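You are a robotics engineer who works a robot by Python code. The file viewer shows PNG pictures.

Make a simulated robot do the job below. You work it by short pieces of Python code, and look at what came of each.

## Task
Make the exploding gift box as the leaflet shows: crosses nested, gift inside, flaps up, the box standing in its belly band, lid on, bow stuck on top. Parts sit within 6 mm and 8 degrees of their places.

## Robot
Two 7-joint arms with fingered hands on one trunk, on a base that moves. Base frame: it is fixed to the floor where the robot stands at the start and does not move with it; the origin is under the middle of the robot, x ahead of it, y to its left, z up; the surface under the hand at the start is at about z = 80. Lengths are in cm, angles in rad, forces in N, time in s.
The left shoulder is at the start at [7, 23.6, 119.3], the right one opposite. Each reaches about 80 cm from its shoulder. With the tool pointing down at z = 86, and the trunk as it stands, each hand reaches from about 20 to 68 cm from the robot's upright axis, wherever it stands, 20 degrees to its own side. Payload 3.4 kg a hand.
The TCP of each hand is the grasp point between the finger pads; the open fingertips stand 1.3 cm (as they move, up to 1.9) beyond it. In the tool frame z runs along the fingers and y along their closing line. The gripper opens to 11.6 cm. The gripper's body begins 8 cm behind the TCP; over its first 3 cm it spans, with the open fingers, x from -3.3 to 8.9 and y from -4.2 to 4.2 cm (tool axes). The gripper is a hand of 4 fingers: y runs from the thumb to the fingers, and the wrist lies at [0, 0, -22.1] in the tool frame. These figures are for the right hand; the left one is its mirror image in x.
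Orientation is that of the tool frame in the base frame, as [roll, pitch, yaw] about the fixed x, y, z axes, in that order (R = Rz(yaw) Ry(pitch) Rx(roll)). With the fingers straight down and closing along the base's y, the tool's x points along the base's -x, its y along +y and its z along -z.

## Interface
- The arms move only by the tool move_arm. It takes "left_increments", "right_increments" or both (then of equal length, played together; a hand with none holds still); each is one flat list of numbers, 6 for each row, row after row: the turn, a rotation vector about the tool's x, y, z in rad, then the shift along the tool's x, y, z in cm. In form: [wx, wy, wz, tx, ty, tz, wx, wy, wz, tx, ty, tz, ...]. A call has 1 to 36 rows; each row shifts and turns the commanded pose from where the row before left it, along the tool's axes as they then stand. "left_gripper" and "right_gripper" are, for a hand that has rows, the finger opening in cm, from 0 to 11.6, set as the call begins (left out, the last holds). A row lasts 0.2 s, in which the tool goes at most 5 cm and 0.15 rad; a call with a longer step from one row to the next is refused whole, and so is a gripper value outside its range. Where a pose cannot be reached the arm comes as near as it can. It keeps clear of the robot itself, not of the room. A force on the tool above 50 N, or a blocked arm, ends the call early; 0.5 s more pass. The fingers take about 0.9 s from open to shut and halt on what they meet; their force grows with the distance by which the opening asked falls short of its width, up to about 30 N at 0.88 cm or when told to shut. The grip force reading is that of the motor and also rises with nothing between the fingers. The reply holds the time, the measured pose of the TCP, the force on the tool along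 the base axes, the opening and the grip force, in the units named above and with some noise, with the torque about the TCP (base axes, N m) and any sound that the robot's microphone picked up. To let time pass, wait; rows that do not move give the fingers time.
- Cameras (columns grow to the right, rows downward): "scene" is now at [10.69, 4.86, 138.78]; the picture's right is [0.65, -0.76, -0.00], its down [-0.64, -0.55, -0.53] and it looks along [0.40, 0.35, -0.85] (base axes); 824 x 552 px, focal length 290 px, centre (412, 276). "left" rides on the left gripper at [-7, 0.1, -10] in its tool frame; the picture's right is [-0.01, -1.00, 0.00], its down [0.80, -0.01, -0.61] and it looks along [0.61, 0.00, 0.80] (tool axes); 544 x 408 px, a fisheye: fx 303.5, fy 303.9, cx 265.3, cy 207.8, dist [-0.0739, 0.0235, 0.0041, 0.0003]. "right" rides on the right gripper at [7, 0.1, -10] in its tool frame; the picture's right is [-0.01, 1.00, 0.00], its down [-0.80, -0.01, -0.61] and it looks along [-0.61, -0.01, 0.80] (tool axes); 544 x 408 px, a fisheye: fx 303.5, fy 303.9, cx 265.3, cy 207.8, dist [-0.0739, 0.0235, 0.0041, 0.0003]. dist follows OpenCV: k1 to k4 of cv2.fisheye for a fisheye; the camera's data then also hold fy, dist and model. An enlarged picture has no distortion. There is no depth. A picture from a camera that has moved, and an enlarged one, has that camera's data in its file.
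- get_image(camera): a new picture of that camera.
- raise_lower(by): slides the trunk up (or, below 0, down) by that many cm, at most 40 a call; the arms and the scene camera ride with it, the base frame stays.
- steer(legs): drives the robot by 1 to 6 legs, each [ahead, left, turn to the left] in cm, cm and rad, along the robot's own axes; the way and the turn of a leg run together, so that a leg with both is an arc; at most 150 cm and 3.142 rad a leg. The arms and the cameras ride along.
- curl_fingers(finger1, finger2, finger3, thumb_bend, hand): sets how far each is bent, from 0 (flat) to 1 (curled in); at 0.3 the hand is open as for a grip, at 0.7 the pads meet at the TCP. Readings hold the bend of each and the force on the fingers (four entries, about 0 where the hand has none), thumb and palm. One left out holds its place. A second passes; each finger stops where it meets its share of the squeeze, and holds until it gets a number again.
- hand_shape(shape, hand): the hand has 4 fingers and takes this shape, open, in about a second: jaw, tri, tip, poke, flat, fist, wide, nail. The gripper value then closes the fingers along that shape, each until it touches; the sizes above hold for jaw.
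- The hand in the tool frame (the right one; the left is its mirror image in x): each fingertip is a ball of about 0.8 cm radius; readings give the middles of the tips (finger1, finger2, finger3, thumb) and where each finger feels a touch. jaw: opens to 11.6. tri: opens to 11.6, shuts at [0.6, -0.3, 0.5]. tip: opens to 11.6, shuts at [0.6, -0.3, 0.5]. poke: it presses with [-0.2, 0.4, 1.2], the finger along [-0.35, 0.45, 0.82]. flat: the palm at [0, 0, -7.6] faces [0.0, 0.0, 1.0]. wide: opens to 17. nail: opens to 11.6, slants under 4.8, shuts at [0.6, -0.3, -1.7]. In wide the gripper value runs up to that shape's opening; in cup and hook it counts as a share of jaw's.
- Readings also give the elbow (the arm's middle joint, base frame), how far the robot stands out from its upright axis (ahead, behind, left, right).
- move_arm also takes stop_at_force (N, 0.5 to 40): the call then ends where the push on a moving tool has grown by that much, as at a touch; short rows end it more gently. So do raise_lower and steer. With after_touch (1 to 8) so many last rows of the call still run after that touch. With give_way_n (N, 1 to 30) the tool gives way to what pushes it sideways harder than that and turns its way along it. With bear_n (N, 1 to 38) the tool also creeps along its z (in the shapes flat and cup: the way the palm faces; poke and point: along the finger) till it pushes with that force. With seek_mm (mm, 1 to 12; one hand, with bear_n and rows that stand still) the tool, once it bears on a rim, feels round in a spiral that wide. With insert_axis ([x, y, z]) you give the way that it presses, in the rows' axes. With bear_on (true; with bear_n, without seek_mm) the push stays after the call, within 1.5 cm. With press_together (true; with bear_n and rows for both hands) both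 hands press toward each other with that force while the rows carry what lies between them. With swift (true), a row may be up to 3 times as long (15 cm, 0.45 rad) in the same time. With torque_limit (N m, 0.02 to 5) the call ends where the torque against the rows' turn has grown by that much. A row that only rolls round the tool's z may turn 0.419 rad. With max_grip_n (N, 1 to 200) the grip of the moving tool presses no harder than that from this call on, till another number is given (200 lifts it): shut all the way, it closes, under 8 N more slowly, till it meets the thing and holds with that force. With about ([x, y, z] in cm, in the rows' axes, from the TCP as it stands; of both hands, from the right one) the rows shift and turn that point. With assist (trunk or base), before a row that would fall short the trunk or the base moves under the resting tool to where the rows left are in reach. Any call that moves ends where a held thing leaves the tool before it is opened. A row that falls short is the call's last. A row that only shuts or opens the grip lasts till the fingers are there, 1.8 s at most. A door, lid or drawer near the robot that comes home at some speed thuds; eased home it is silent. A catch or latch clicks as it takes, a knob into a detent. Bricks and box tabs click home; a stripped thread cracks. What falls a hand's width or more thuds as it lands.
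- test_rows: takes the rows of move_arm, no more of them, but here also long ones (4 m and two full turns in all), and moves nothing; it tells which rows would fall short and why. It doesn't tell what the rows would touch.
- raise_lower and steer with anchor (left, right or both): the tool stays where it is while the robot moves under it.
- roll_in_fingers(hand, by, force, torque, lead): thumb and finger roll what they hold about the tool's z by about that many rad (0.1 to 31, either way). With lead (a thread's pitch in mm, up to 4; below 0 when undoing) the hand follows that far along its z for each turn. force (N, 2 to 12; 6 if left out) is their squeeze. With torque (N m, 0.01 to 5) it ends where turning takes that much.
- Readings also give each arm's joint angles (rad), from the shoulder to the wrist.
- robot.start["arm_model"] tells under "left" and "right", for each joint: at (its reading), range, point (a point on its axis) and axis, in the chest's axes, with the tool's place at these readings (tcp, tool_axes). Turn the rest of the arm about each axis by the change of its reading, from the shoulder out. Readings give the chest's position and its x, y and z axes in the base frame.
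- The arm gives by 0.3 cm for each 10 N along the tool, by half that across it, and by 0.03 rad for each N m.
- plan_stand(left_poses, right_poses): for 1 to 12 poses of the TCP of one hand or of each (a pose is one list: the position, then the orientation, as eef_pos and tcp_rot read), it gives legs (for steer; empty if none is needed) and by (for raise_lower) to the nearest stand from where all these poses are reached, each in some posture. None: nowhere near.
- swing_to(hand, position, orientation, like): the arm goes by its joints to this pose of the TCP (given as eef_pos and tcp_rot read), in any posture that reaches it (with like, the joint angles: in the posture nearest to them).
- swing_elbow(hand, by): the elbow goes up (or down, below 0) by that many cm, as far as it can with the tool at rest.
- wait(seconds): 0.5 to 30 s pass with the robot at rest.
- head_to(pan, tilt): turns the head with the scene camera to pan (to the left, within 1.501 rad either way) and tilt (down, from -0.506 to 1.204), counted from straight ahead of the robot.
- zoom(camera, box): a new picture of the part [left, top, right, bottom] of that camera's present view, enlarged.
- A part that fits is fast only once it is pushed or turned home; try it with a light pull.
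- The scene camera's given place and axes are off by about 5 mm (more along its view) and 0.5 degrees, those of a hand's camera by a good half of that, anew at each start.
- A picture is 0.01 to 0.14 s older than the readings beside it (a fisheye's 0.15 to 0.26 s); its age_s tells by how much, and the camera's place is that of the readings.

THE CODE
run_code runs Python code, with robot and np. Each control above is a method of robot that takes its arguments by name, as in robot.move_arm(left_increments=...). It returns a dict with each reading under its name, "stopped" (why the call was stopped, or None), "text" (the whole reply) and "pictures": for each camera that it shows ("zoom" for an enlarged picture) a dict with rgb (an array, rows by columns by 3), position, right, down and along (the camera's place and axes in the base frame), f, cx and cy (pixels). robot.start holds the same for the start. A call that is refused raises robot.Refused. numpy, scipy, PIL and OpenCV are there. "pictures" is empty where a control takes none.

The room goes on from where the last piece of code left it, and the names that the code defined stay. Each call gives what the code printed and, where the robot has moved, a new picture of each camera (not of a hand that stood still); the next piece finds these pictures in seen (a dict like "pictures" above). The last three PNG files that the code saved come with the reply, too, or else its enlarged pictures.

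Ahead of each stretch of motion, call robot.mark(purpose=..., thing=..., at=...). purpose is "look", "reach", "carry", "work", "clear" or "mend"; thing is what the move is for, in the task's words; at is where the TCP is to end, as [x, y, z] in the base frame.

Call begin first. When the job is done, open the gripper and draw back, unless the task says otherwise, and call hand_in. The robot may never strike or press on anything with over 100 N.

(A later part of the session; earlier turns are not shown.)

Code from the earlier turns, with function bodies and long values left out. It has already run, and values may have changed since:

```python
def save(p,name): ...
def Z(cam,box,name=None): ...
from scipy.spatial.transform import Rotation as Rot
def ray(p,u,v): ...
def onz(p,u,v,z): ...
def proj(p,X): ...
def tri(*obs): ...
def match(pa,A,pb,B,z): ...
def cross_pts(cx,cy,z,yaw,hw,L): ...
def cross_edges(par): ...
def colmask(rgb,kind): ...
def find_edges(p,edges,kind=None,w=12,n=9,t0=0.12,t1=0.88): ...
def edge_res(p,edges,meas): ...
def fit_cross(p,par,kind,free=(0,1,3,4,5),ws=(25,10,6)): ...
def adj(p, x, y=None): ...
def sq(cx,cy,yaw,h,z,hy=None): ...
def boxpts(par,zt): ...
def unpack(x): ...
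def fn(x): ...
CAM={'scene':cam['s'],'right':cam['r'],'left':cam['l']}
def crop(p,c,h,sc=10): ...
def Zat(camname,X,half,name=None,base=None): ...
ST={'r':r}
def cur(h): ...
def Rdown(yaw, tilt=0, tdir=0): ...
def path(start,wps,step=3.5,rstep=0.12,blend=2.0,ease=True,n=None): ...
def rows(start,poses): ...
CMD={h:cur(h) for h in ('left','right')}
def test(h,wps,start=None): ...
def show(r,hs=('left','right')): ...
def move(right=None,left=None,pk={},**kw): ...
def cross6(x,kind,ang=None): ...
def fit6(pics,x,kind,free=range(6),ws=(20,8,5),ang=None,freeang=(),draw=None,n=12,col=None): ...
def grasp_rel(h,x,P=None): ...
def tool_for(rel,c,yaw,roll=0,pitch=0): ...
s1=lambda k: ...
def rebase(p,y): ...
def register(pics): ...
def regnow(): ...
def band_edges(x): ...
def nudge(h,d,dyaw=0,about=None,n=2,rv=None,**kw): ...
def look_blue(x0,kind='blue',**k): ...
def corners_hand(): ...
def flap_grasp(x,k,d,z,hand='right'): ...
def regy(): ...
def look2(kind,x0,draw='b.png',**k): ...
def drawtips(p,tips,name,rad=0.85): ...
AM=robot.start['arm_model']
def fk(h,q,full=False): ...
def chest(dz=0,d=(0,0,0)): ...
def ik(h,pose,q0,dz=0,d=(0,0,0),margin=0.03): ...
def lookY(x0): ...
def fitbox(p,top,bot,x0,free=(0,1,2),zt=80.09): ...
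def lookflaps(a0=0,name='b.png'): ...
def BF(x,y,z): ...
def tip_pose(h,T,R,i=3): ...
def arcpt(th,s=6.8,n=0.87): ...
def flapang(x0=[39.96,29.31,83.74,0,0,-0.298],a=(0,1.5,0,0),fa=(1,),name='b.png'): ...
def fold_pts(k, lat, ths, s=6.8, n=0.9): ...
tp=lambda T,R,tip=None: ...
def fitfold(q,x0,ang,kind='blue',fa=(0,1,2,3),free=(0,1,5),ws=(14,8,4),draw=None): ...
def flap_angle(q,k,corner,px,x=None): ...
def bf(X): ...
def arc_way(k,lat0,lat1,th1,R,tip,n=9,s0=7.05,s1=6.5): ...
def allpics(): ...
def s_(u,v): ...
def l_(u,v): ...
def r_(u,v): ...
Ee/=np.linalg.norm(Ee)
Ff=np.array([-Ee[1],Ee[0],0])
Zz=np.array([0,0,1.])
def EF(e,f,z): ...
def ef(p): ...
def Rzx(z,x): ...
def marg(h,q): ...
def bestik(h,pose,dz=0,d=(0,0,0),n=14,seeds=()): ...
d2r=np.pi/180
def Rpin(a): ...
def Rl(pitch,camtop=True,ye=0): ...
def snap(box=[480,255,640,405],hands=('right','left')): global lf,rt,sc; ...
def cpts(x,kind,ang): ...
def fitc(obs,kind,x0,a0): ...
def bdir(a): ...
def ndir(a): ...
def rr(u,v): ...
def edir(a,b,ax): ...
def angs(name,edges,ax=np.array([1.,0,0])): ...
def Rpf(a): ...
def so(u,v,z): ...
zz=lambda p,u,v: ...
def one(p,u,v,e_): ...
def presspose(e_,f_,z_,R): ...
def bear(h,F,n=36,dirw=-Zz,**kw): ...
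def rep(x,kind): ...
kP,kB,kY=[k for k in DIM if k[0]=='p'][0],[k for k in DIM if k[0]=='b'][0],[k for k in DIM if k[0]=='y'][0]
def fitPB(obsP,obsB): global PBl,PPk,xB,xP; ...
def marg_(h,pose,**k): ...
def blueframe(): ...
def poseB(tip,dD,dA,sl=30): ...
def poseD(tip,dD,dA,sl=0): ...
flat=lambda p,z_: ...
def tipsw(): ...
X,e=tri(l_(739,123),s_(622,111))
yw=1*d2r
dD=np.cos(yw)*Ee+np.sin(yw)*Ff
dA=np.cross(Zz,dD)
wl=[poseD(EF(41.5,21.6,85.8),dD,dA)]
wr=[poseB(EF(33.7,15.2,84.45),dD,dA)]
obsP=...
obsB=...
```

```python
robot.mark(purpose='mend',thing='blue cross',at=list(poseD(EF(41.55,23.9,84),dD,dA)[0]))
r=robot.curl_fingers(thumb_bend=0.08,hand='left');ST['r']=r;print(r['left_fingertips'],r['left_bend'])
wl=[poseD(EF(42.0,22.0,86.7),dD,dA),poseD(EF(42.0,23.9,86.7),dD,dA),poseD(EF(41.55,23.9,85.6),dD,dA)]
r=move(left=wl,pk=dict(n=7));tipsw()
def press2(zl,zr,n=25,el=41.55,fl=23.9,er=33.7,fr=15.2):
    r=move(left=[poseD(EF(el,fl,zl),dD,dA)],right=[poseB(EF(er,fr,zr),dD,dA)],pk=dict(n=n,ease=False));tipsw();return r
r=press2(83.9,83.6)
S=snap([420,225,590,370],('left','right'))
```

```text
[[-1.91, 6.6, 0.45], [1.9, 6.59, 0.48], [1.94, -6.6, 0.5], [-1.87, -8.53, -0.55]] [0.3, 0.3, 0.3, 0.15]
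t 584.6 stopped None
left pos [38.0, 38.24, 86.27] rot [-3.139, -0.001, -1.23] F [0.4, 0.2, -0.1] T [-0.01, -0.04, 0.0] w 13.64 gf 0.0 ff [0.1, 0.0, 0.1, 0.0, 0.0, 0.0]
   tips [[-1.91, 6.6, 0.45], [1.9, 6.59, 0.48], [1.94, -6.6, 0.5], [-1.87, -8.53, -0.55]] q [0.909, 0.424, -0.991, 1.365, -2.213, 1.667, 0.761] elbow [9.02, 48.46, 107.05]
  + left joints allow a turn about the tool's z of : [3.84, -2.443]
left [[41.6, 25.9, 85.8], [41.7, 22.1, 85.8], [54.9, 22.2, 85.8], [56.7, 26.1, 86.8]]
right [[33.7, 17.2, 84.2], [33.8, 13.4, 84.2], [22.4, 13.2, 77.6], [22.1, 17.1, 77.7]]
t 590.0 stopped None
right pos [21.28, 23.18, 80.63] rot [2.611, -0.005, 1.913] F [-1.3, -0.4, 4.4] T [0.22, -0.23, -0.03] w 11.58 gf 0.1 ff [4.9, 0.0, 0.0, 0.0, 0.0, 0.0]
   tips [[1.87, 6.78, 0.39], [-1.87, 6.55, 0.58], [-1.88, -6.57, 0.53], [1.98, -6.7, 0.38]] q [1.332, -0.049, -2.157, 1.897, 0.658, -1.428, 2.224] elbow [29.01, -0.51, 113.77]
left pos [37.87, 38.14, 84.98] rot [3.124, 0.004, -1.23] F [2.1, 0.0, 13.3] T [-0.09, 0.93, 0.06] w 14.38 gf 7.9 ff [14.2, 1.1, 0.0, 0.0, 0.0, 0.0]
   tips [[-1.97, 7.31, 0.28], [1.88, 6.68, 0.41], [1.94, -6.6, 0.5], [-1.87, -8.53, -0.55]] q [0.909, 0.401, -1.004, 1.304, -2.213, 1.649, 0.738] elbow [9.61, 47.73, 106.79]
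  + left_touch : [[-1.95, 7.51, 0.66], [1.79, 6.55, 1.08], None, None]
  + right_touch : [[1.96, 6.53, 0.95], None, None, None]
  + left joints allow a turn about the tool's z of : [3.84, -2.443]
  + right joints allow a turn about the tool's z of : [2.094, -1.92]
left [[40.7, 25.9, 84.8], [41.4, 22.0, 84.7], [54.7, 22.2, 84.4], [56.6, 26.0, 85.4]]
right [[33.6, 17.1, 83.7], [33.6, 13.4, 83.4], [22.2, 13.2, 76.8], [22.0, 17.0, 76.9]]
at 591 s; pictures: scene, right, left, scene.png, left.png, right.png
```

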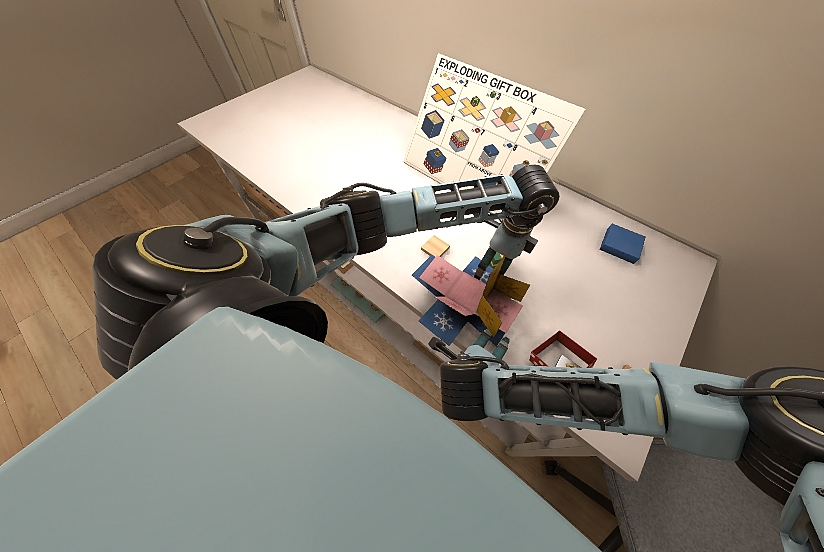

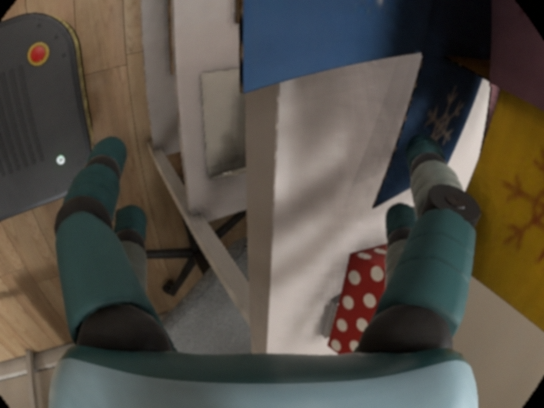

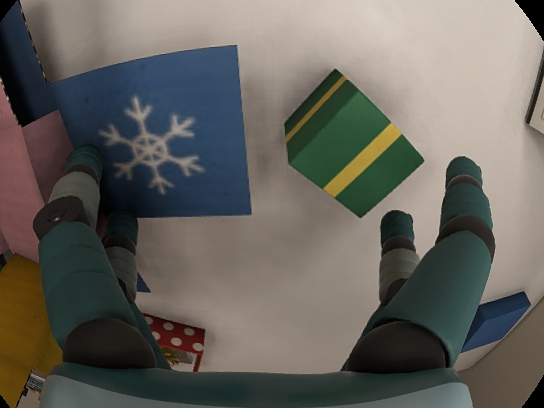

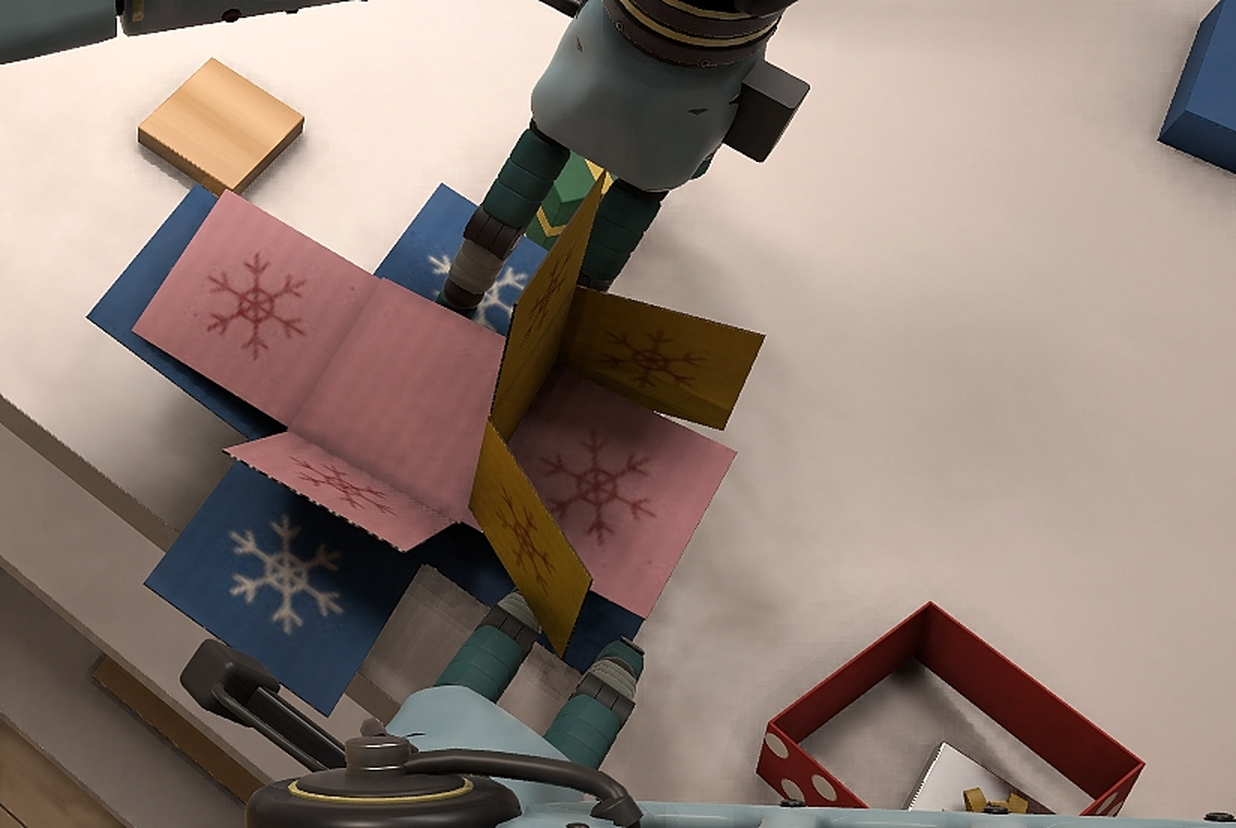

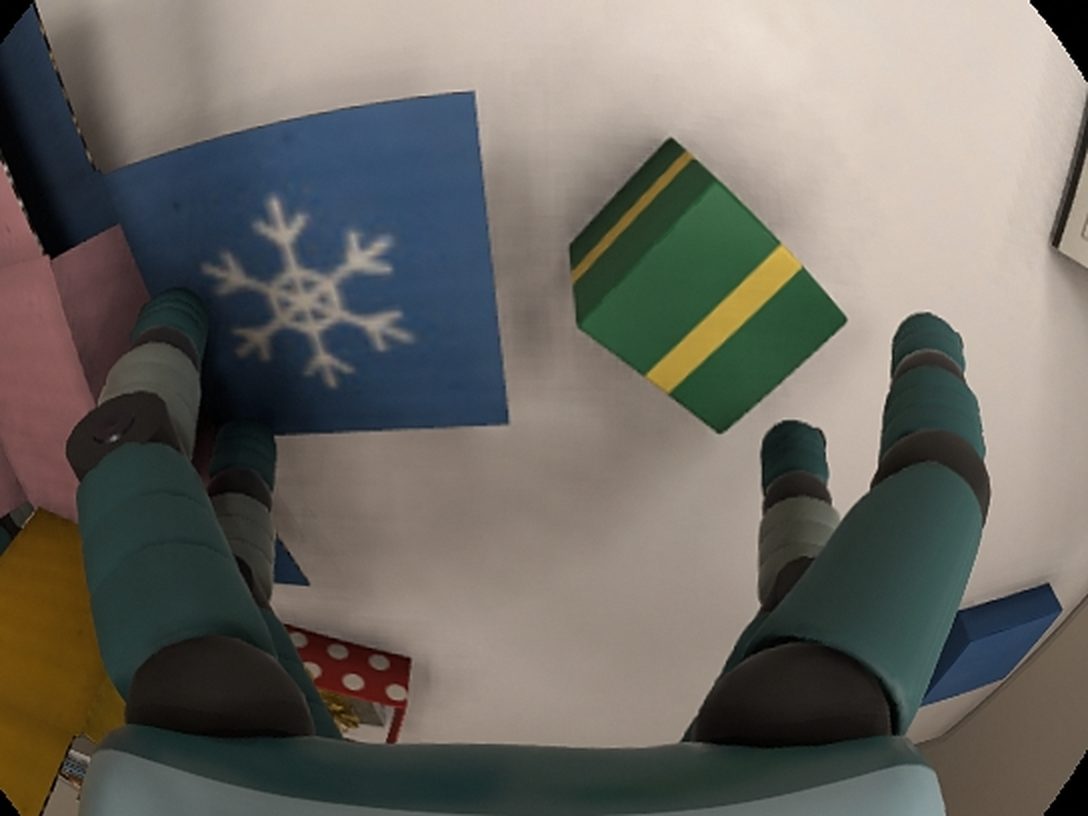

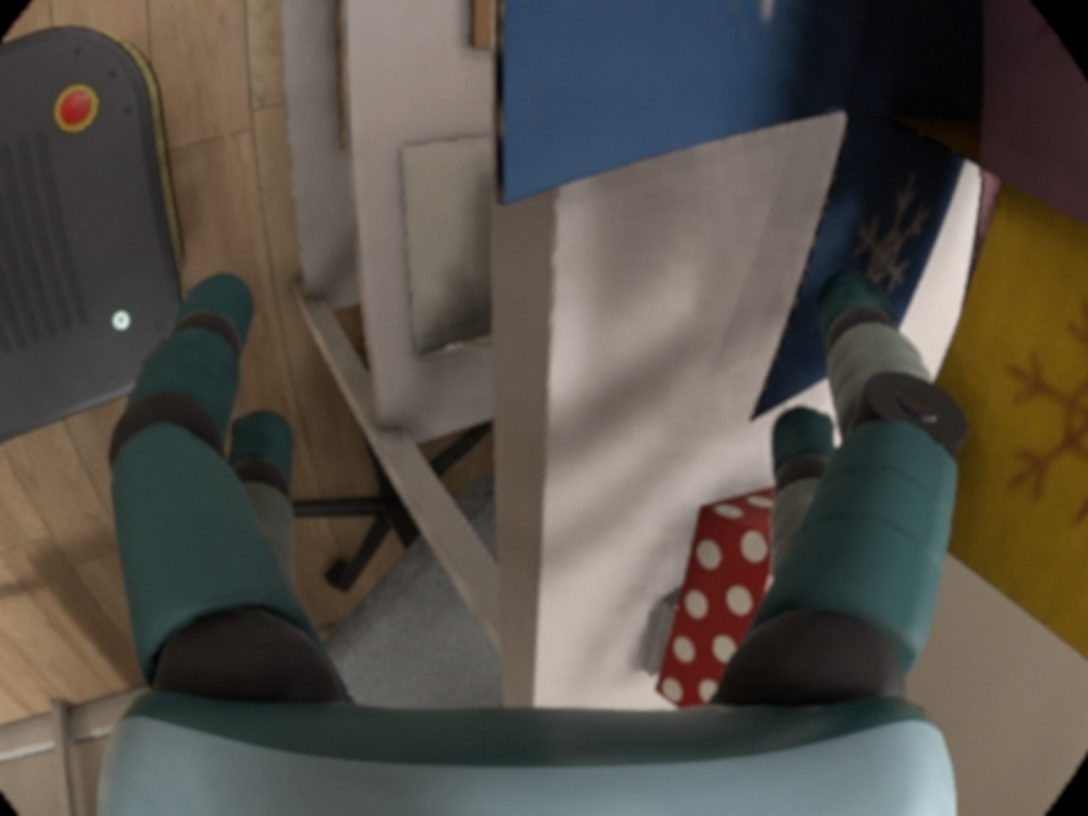

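```python
obsP={'AtD':[s_(226,188)],'AtB':[s_(132,329)],'CtD':[s_(737,453)],'CtB':[s_(647,618)],'BtA':[s_(222,450)],'BtC':[s_(405,552)],'BhA':[s_(286,431)],'BhC':[s_(457,522)],'DhA':[l_(50,259),s_(382,279)]}
obsB={'AtD':[s_(196,183)],'AtB':[s_(85,317)],'BtA':[s_(144,583)],'BtC':[r_(504,204),s_(330,716)],'BhC':[r_(843,112),s_(423,564)],'CtB':[r_(751,422)],'CtD':[l_(310,585)],'DtC':[l_(509,424)],'DtA':[s_(442,183),l_(474,91)],'DhA':[l_(104,174)]}
fitPB(obsP,obsB);tipsw()
```

```text
[0.01 0.06 0.03 0.02 0.01 0.01 0.12 0.03 0.02 0.1 ]
pink c [36.49 24.55 86.76] n [-0.2   0.08  0.98] D [0.98 0.1  0.19] ang DABC [-107.   14.   60.    2.]
   {'DhC': [40.3, 21.4, 87.8], 'DhA': [39.7, 28.4, 87.1], 'BhC': [33.3, 20.7, 86.4], 'BhA': [32.7, 27.7, 85.7], 'DtC': [39.6, 20.7, 80.8], 'DtA': [39.0, 27.6, 80.1], 'CtD': [40.7, 14.3, 88.7], 'CtB': [33.9, 13.6, 87.4]}
[0.05 0.05 0.1  0.22 0.16 0.1  0.12 0.03 0.03 0.12 0.12 0.07 0.03]
blue c [35.88 25.16 84.31] n [-0.   -0.11  0.99] D [1.   0.07 0.01] ang DABC [-4.  9. 14. -3.]
   {'DhC': [40.2, 21.6, 83.9], 'DhA': [39.6, 29.3, 84.8], 'BhC': [32.2, 21.0, 83.8], 'BhA': [31.6, 28.7, 84.7], 'DtC': [47.9, 22.2, 83.4], 'DtA': [47.3, 29.9, 84.3], 'CtD': [40.6, 13.8, 82.6], 'CtB': [32.9, 13.2, 82.6]}
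{'DhC': [2.72, -2.93, -3.74], 'DhA': [3.1, 4.64, -2.16], 'ChD': [2.6, -3.04, -3.75], 'ChB': [-5.01, -2.96, -2.33], 'AhB': [-4.63, 4.84, -0.7]}
left [[40.7, 25.9, 84.8], [41.4, 22.0, 84.7], [54.7, 22.2, 84.4], [56.6, 26.0, 85.4]]
right [[33.6, 17.1, 83.7], [33.6, 13.4, 83.4], [22.2, 13.2, 76.8], [22.0, 17.0, 76.9]]
at 591 s; pictures: none, as the robot has not moved
```

```python
robot.mark(purpose='mend',thing='blue cross',at=list(poseD(EF(41.6,24.6,82.6),dD,dA)[0]))
r=press2(82.5,83.3,n=30,el=41.6,fl=24.6,er=33.6,fr=16.2)
S=snap([420,225,590,370],('left','right'))
```

```text
t 597.8 stopped None
right pos [20.89, 23.99, 80.2] rot [2.618, 0.0, 1.912] F [-0.3, -0.4, 0.3] T [0.01, -0.01, -0.05] w 11.58 gf 0.0 ff [0.0, 0.0, 0.0, 0.0, 0.1, 0.0]
   tips [[1.92, 6.64, 0.52], [-1.87, 6.55, 0.58], [-1.88, -6.57, 0.53], [1.98, -6.7, 0.38]] q [1.328, -0.082, -2.159, 1.861, 0.677, -1.417, 2.222] elbow [28.83, 0.62, 113.78]
left pos [37.8, 38.9, 83.02] rot [-3.139, -0.002, -1.232] F [-0.7, -0.3, 0.2] T [0.01, 0.0, 0.02] w 13.74 gf 0.0 ff [0.0, 0.0, 0.1, 0.1, 0.1, 0.1]
   tips [[-1.86, 6.55, 0.51], [1.84, 6.62, 0.46], [1.94, -6.6, 0.5], [-1.87, -8.53, -0.55]] q [0.876, 0.422, -1.014, 1.311, -2.232, 1.592, 0.731] elbow [8.44, 48.22, 106.07]
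  + left joints allow a turn about the tool's z of : [3.84, -2.618]
  + right joints allow a turn about the tool's z of : [2.094, -1.745]
  + heard : thud, thud
left [[41.7, 26.5, 82.5], [41.7, 22.8, 82.6], [54.9, 22.9, 82.5], [56.8, 26.7, 83.6]]
right [[33.4, 18.0, 83.1], [33.5, 14.3, 83.0], [22.1, 14.1, 76.5], [21.8, 17.9, 76.5]]
at 599 s; pictures: scene, right, left, scene.png, left.png, right.png
```

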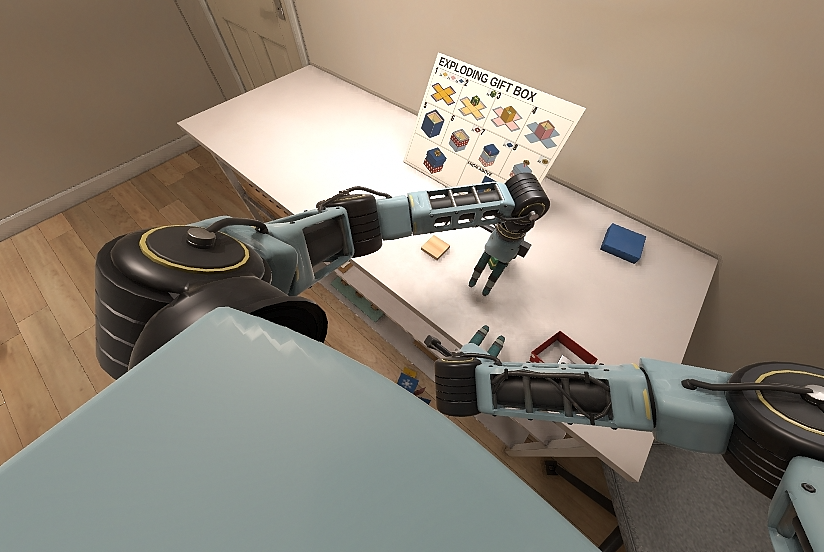

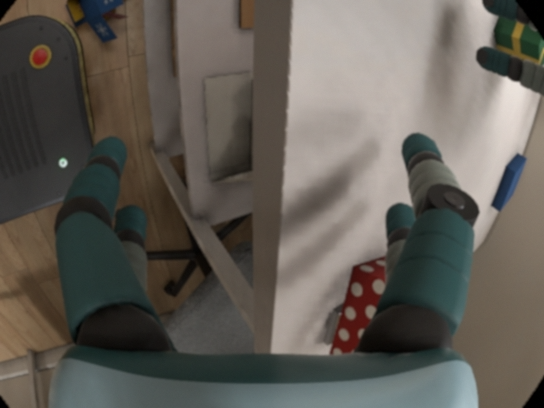

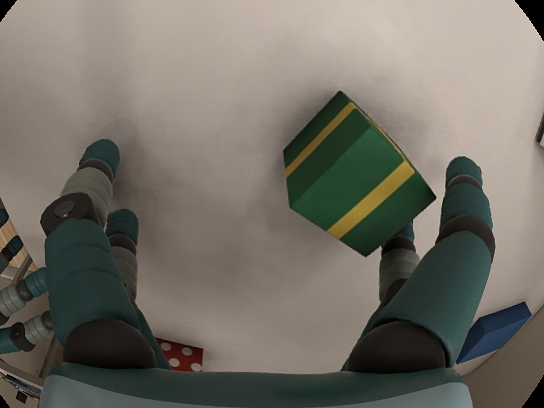

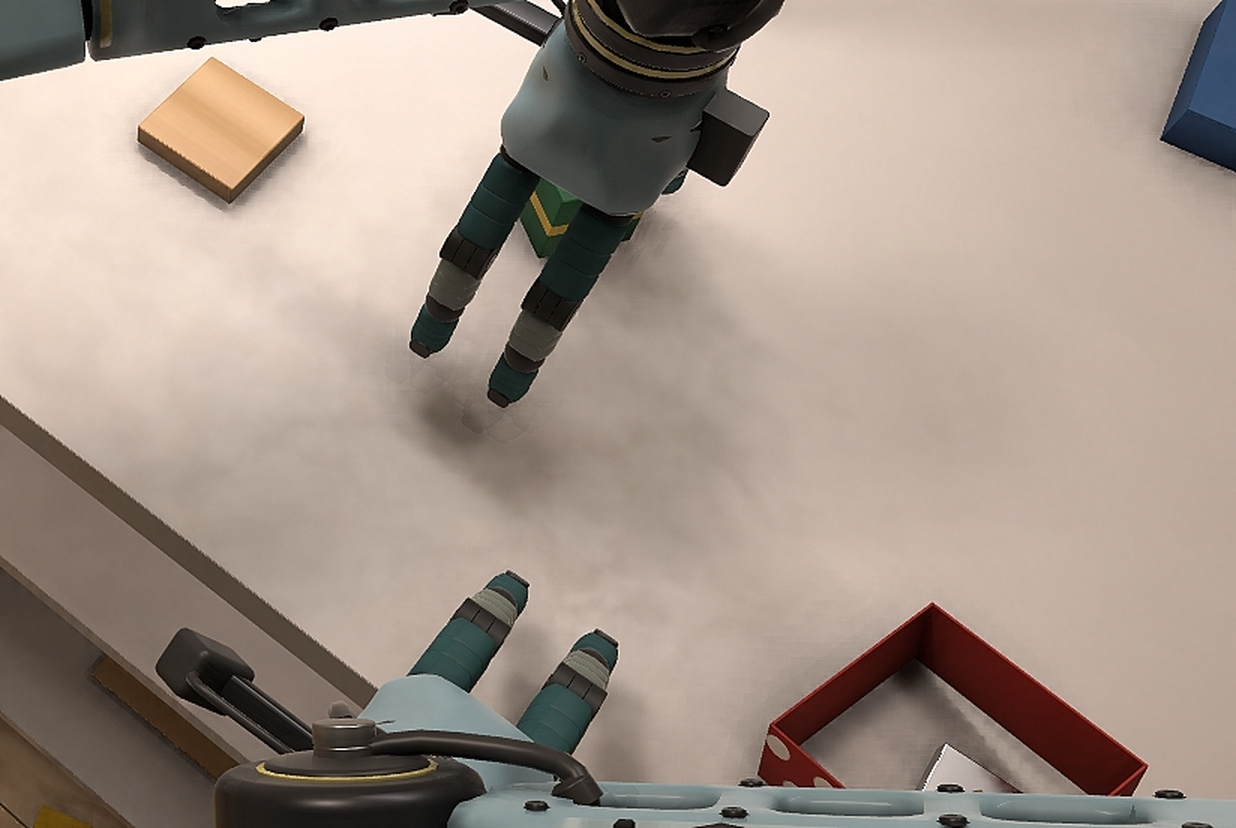

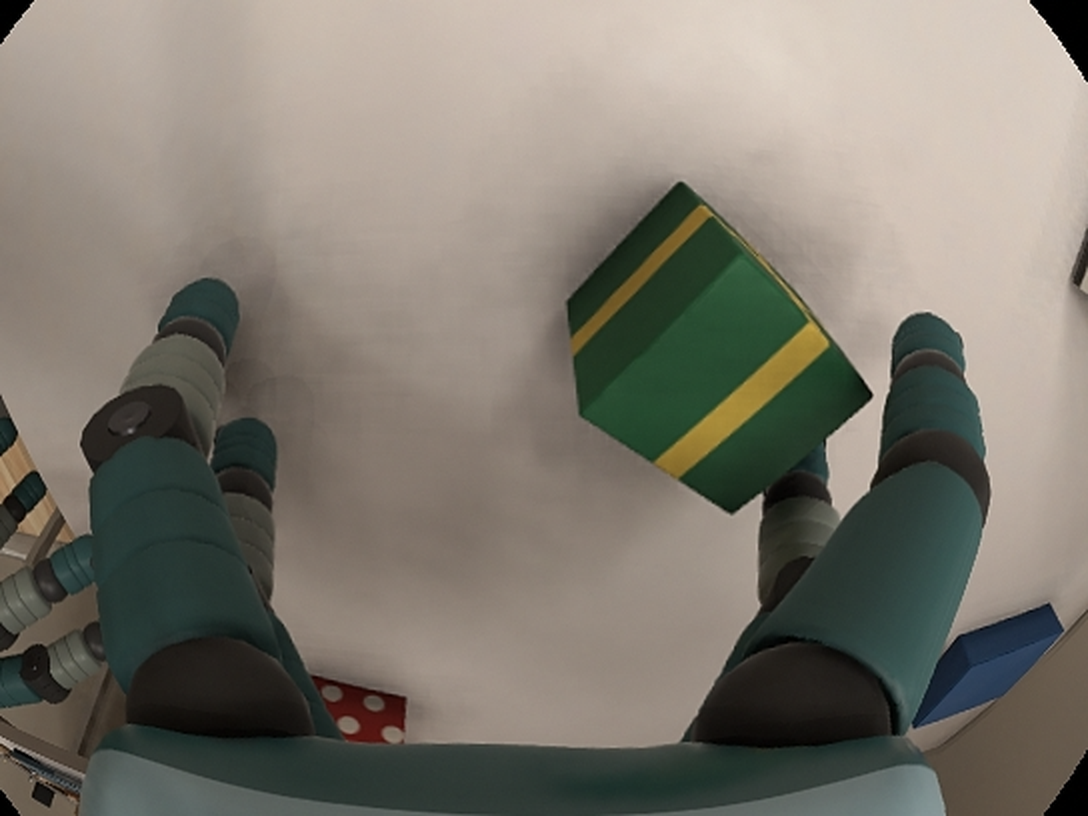

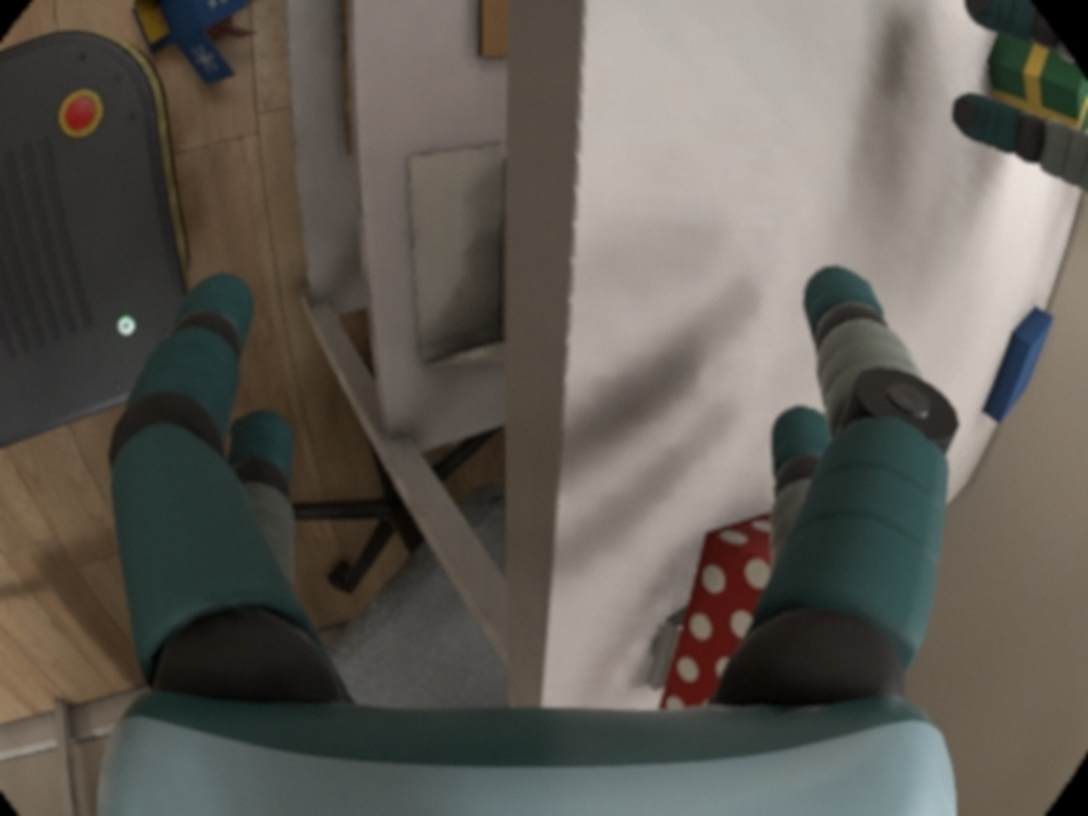

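```python
zr_=adj(Z('right',[40,0,150,70],'z1.png'),CAM['right'])
zs_=adj(Z('scene',[375,350,455,420],'z3.png'),CAM['scene'])
print(ef(onz(*r_(195,20),2)).round(1))
print(ST['r']['text'][-600:])
```

```text
[21.8 31.   2. ]
], [-1.87, 6.55, 0.58], [-1.88, -6.57, 0.53], [1.98, -6.7, 0.38]]
right_joint angles: [1.328, -0.082, -2.159, 1.861, 0.677, -1.417, 2.222]
right_elbow: [28.83, 0.62, 113.78]
left joints allow a turn about the tool's z of: [3.84, -2.618]
right joints allow a turn about the tool's z of: [2.094, -1.745]
trunk travel left (down, up): [-72.4, 21.6]
robot x, y, heading: [-8.09, 9.0, 0.307]
stands out: [62.6, 26.3, 40.5, 29.6]
chest position: [-7.94, 8.79, 121.62]
chest axes: [[0.9532, 0.3024, -0.0028], [-0.3024, 0.9532, -0.0008], [0.0024, 0.0016, 1.0]]
head pan, tilt: [0.71, 1.007]
heard: thud, thud
at 604 s; pictures: z1.png, z3.png
```

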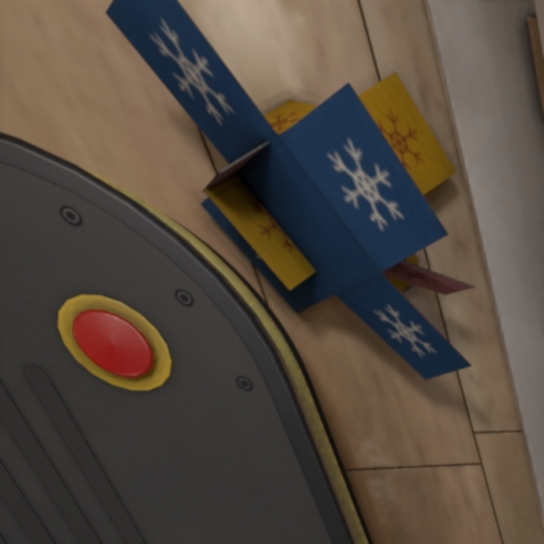

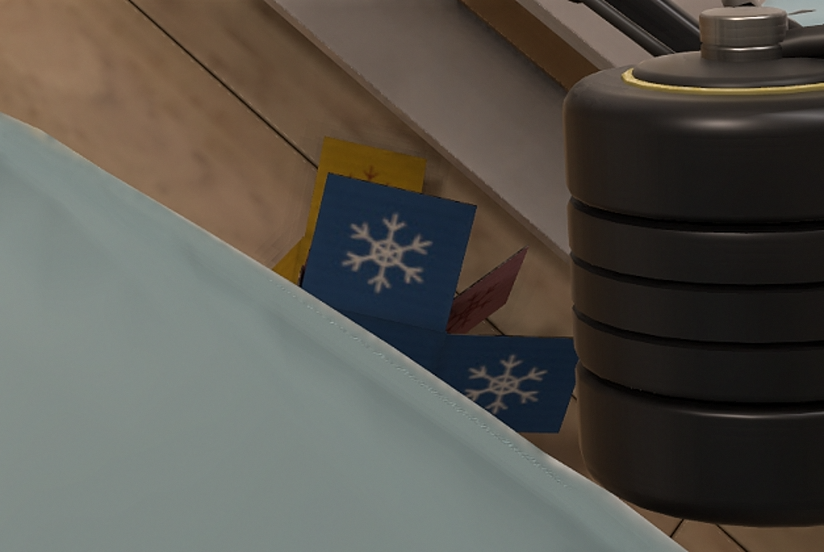

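```python
ob={'AtD':[(zr_,349,83),(zs_,328,173)],'AtB':[(zr_,447,235),(zs_,476,206)],'BtA':[(zr_,471,365),(zs_,577,338)],'BtC':[(zr_,427,379),(zs_,558,432)],'AhB':[(zr_,384,272),(zs_,448,334)],'AhD':[(zr_,281,135)],'BhC':[(zr_,338,295)],'CtD':[(zr_,200,204)],'CtB':[(zr_,301,313)],'DtC':[(zr_,106,12)]}
for k,v in ob.items():
    if len(v)>1: X,e=tri(*v);print(k,ef(X).round(1),e)
best=None
for i in range(12):
    x0=np.r_[EF(21,31,10),Rot.random(random_state=i).as_rotvec()]
    x,e=fitc(ob,kB,x0,np.zeros(4));c=np.abs(e).sum()+0.3*np.abs(x[6:]).sum()
    if best is None or c<best[0]: best=(c,x,e)
xB=best[1];print(best[0]);PBl=rep(xB,kB);print({k:ef(PBl[k]).round(1).tolist() for k in ('AtD','AtB','BtA','BtC')})
```

```text
AtD [26.3 35.8 22.7] [0.06, 0.06]
AtB [29.4 28.7 25.1] [0.07, 0.07]
BtA [29.3 21.4 17.2] [0.26, 0.26]
BtC [26.2 20.   9.1] [0.04, 0.04]
AhB [25.2 27.  16.3] [0.08, 0.08]
4.098343379233208
blue c [21.45 29.94 12.62] n [ 0.74  0.46 -0.49] D [-0.47  0.88  0.1 ] ang DABC [ 1. 11. 13.  1.]
   {'DhC': [17.7, 32.8, 9.7], 'DhA': [21.4, 34.0, 16.4], 'BhC': [21.5, 25.8, 8.9], 'BhA': [25.2, 27.0, 15.6], 'DtC': [14.2, 39.7, 10.4], 'DtA': [17.8, 40.9, 17.1], 'CtD': [14.1, 31.6, 2.8], 'CtB': [17.8, 24.8, 2.0]}
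{'AtD': [26.3, 35.8, 22.4], 'AtB': [29.9, 29.0, 21.6], 'BtA': [30.0, 21.2, 13.9], 'BtC': [26.4, 20.0, 7.2]}
at 604 s; pictures: none, as the robot has not moved
```

```python
Rb_=Rot.from_rotvec(xB[3:6]).as_matrix();Db,Ab,Nb=Rb_.T
appr=-(Db+0.8*Ab);appr/=np.linalg.norm(appr)
G=xB[:3]+Rb_@np.array([9.0,1.2,0]);print(ef(G).round(1),ef(appr).round(2))
hd=ST['r']['robot x, y, heading'][2];fw=np.array([np.cos(hd),np.sin(hd),0]);lw=np.cross(Zz,fw)
for sg in (1,-1):
    y_=sg*Nb;Rg_=np.stack([np.cross(y_,appr),y_,appr],1)
    print('cam side',ef(-Rg_[:,0]).round(2))
    for back,left,dz in ((22,0,-65),(22,12,-65),(28,12,-65),(22,20,-65),(22,12,-55)):
        print(sg,back,left,dz,marg_('left',(G,Rg_),dz=dz,d=-back*fw+left*lw,n=8))
print(np.array(AM['left']['range']).T)
p=robot.get_image(camera='right')['pictures']['right'];save(p,'z1.png')
```

```text
[17.8 38.  14.6] [ 0.07 -0.78 -0.62]
cam side [ 0.67 -0.43  0.61]
1 22 0 -65 [(0.7, [0.21, 0.83, -0.37, 1.26, 1.82, -1.31, 0.53])]
1 22 12 -65 [(0.75, [0.13, 0.57, -0.3, 1.5, 1.48, -1.26, 0.8])]
1 28 12 -65 [(0.95, [0.57, 0.7, -0.85, 1.2, 1.88, -1.06, 0.7])]
1 22 20 -65 [(0.96, [0.37, 0.7, -0.82, 1.55, 1.63, -0.9, 0.98])]
1 22 12 -55 [(0.91, [0.4, 0.63, -0.88, 1.04, 1.95, -0.95, 0.42])]
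cam side [-0.67  0.43 -0.61]
-1 22 0 -65 [(0.99, [0.69, 1.09, -1.27, 1.26, -0.72, 1.02, 0.34])]
-1 22 12 -65 [(1.02, [0.54, 0.95, -1.08, 1.5, -1.09, 0.84, 0.7])]
-1 28 12 -65 [(1.09, [0.77, 0.79, -1.22, 1.2, -0.97, 0.92, 0.61])]
-1 22 20 -65 [(0.96, [0.78, 0.85, -1.41, 1.55, -1.09, 0.62, 0.86])]
-1 22 12 -55 [(0.99, [0.35, 0.59, -0.75, 1.04, -1.3, 1.0, 0.44])]
[[-1.15 -0.4  -2.57  0.03 -2.86 -2.01 -3.  ]
 [ 2.97  2.57  2.57  2.51  2.86  2.01  3.  ]]
at 608 s; pictures: z1.png
```

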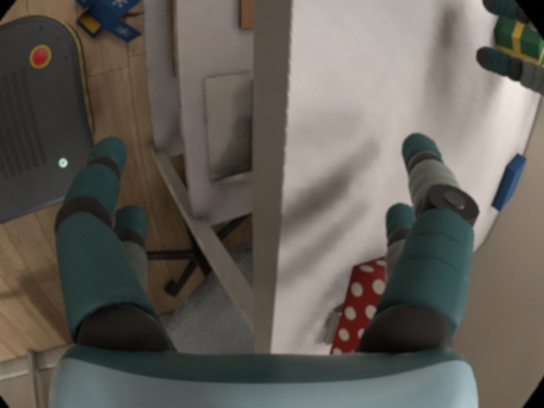

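```python
CMD['left']=cur('left');CMD['right']=cur('right')
PL_,RL_=CMD['left'];PR_,RR_=CMD['right']
Rl1=Rzx(-Zz*0.85-0.35*Ff+0.3*Ee,-Ee-0.6*Ff)
wl=[(PL_+9*Zz,RL_),(EF(42,33,97),Rzx(-Zz-0.2*Ff+0.1*Ee,-0.5*Ee-Ff)),(EF(33,43,99),Rl1)]
wr=[(PR_+7*Zz-1*Ee,RR_),(EF(27,5,95),Rzx(-Zz+0.4*Ee,Ff+0.4*Ee)),(EF(27,-6,100),Rzx(-Zz+0.4*Ee+0.2*Ff,Ff+0.8*Ee))]
test('left',wl);test('right',wr)
robot.mark(purpose='mend',thing='fallen crosses',at=list(wl[-1][0]))
r=move(left=wl,right=wr,left_gripper=7,right_gripper=7)
r=robot.head_to(pan=1.5,tilt=0.85);ST['r']=r;save(r['pictures']['scene'],'z1.png')
r=robot.head_to(pan=-1.5,tilt=0.85);ST['r']=r;save(r['pictures']['scene'],'z2.png')
```

```text
every row is in reach
left fingertips at the last pose, as now bent (base frame): [[14.4, 56.3, 95.6], [12.1, 53.3, 95.3], [21.0, 45.8, 101.5], [24.1, 47.8, 103.7]]
right hand would fall short: row 3 (row 3: joint 4 at its end (1 is at the shoulder); short by 9.9 cm and 0.297 rad; the last pose is in reach with the trunk moved by 15.0 cm; with assist the robot looks for a place from which the rows are in reach)
right fingertips at the last pose, as now bent (base frame): [[34.4, 2.5, 101.3], [33.4, -0.9, 99.9], [21.2, 3.5, 97.5], [22.1, 6.9, 99.0]]
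t 614.8 stopped None
right pos [24.85, 11.4, 95.9] rot [2.811, -0.179, 1.515] F [-0.1, 0.0, 0.1] T [0.0, 0.0, 0.02] w 7.05 gf 0.1 ff [0.0, 0.0, 0.0, 0.0, 0.0, 0.0]
   tips [[1.88, 4.31, 0.37], [-1.97, 4.33, 0.36], [-1.86, -4.39, 0.53], [1.9, -4.3, 0.48]] q [1.59, 0.646, -1.805, 2.517, 1.026, -1.508, 2.313] elbow [32.06, -18.19, 121.32]
left pos [23.96, 47.41, 97.84] rot [-2.817, -0.056, -1.96] F [0.6, -0.4, 0.2] T [-0.01, 0.02, 0.0] w 7.05 gf 0.1 ff [0.0, 0.1, 0.0, 0.0, 0.1, 0.0]
   tips [[-1.87, 4.17, 0.48], [1.99, 4.27, 0.51], [1.88, -4.25, 0.54], [-1.82, -4.24, 0.54]] q [0.513, 1.361, -0.536, 2.178, -1.679, 1.337, 0.014] elbow [-11.13, 60.36, 116.42]
  + right hand out of reach, approached as far as the arm can : row 10 (row 10: joint 4 at its end (1 is at the shoulder); short by 1.8 cm and 0.052 rad)
  + left joints allow a turn about the tool's z of : [2.967, -2.967]
  + right joints allow a turn about the tool's z of : [1.047, -6.109]
Traceback (most recent call last):
  File "code196", line 9, in <module>
    r=robot.head_to(pan=1.5,tilt=0.85);ST['r']=r;save(r['pictures']['scene'],'z1.png')
                                                      ~~~~~~~~~~~~~^^^^^^^^^
KeyError: 'scene'
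at 617 s; pictures: scene, right, left
```

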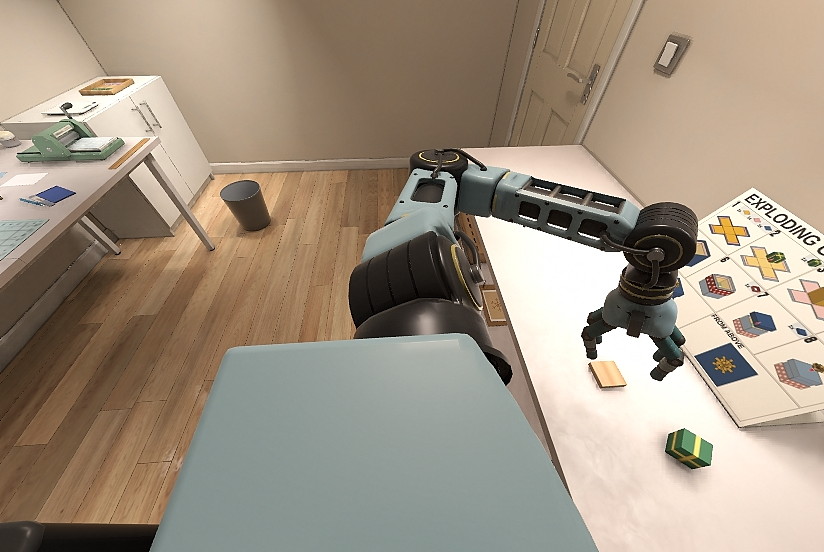

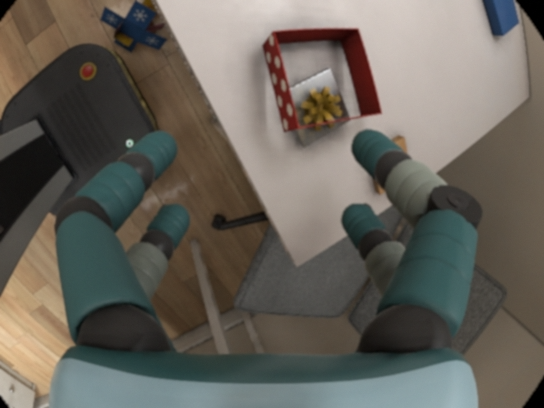

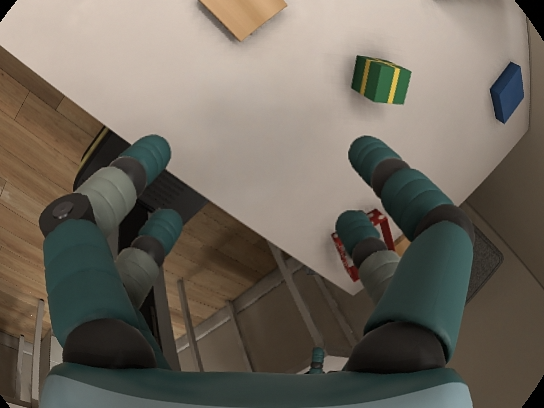

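```python
p=seen['scene']
print('rear table',ef(onz(p,0,290,75)).round(0),ef(onz(p,160,138,75)).round(0),'leg foot',ef(onz(p,211,249,0)).round(0))
robot.mark(purpose='look',thing='floor behind the robot',at=list(cur('left')[0]))
r=robot.head_to(pan=-1.5,tilt=0.9);ST['r']=r
p=robot.get_image(camera='scene')['pictures']['scene'];pR_=p
```

```text
rear table [-116.   83.   75.] [-119.  187.   75.] leg foot [-128.  181.    0.]
at 621 s; pictures: scene
```

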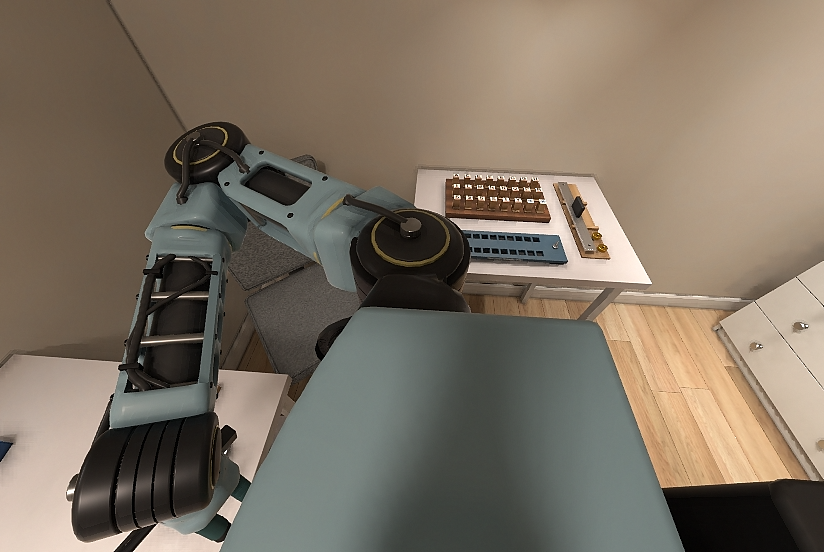

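```python
print('side table',ef(onz(pR_,652,284,75)).round(0),ef(onz(pR_,470,272,75)).round(0),'cab',ef(onz(pR_,718,328,0)).round(0),ef(onz(pR_,810,480,0)).round(0))
robot.mark(purpose='mend',thing='fallen crosses',at=list(cur('left')[0]-27*fw+10*lw))
r=robot.steer(legs=[[-14,0,0],[-13,10,0]]);ST['r']=r;print(r['robot x, y, heading'],r['stopped'])
r=robot.head_to(pan=0.25,tilt=1.1);ST['r']=r
p=robot.get_image(camera='scene')['pictures']['scene']
uv=np.array(proj(p,EF(22,30,8))).ravel();print(uv)
bx=[int(uv[0]-55),int(uv[1]-45),int(uv[0]+55),int(uv[1]+45)]
S=snap(bx,('left','right'))
```

```text
side table [-66. -51.  75.] [-14. -52.  75.] cab [-163.  -82.    0.] [-159.  -13.    0.]
[-37.27, 9.84, 0.31] None
[417.78 321.98]
at 627 s; pictures: scene, right, left, scene.png, left.png, right.png
```

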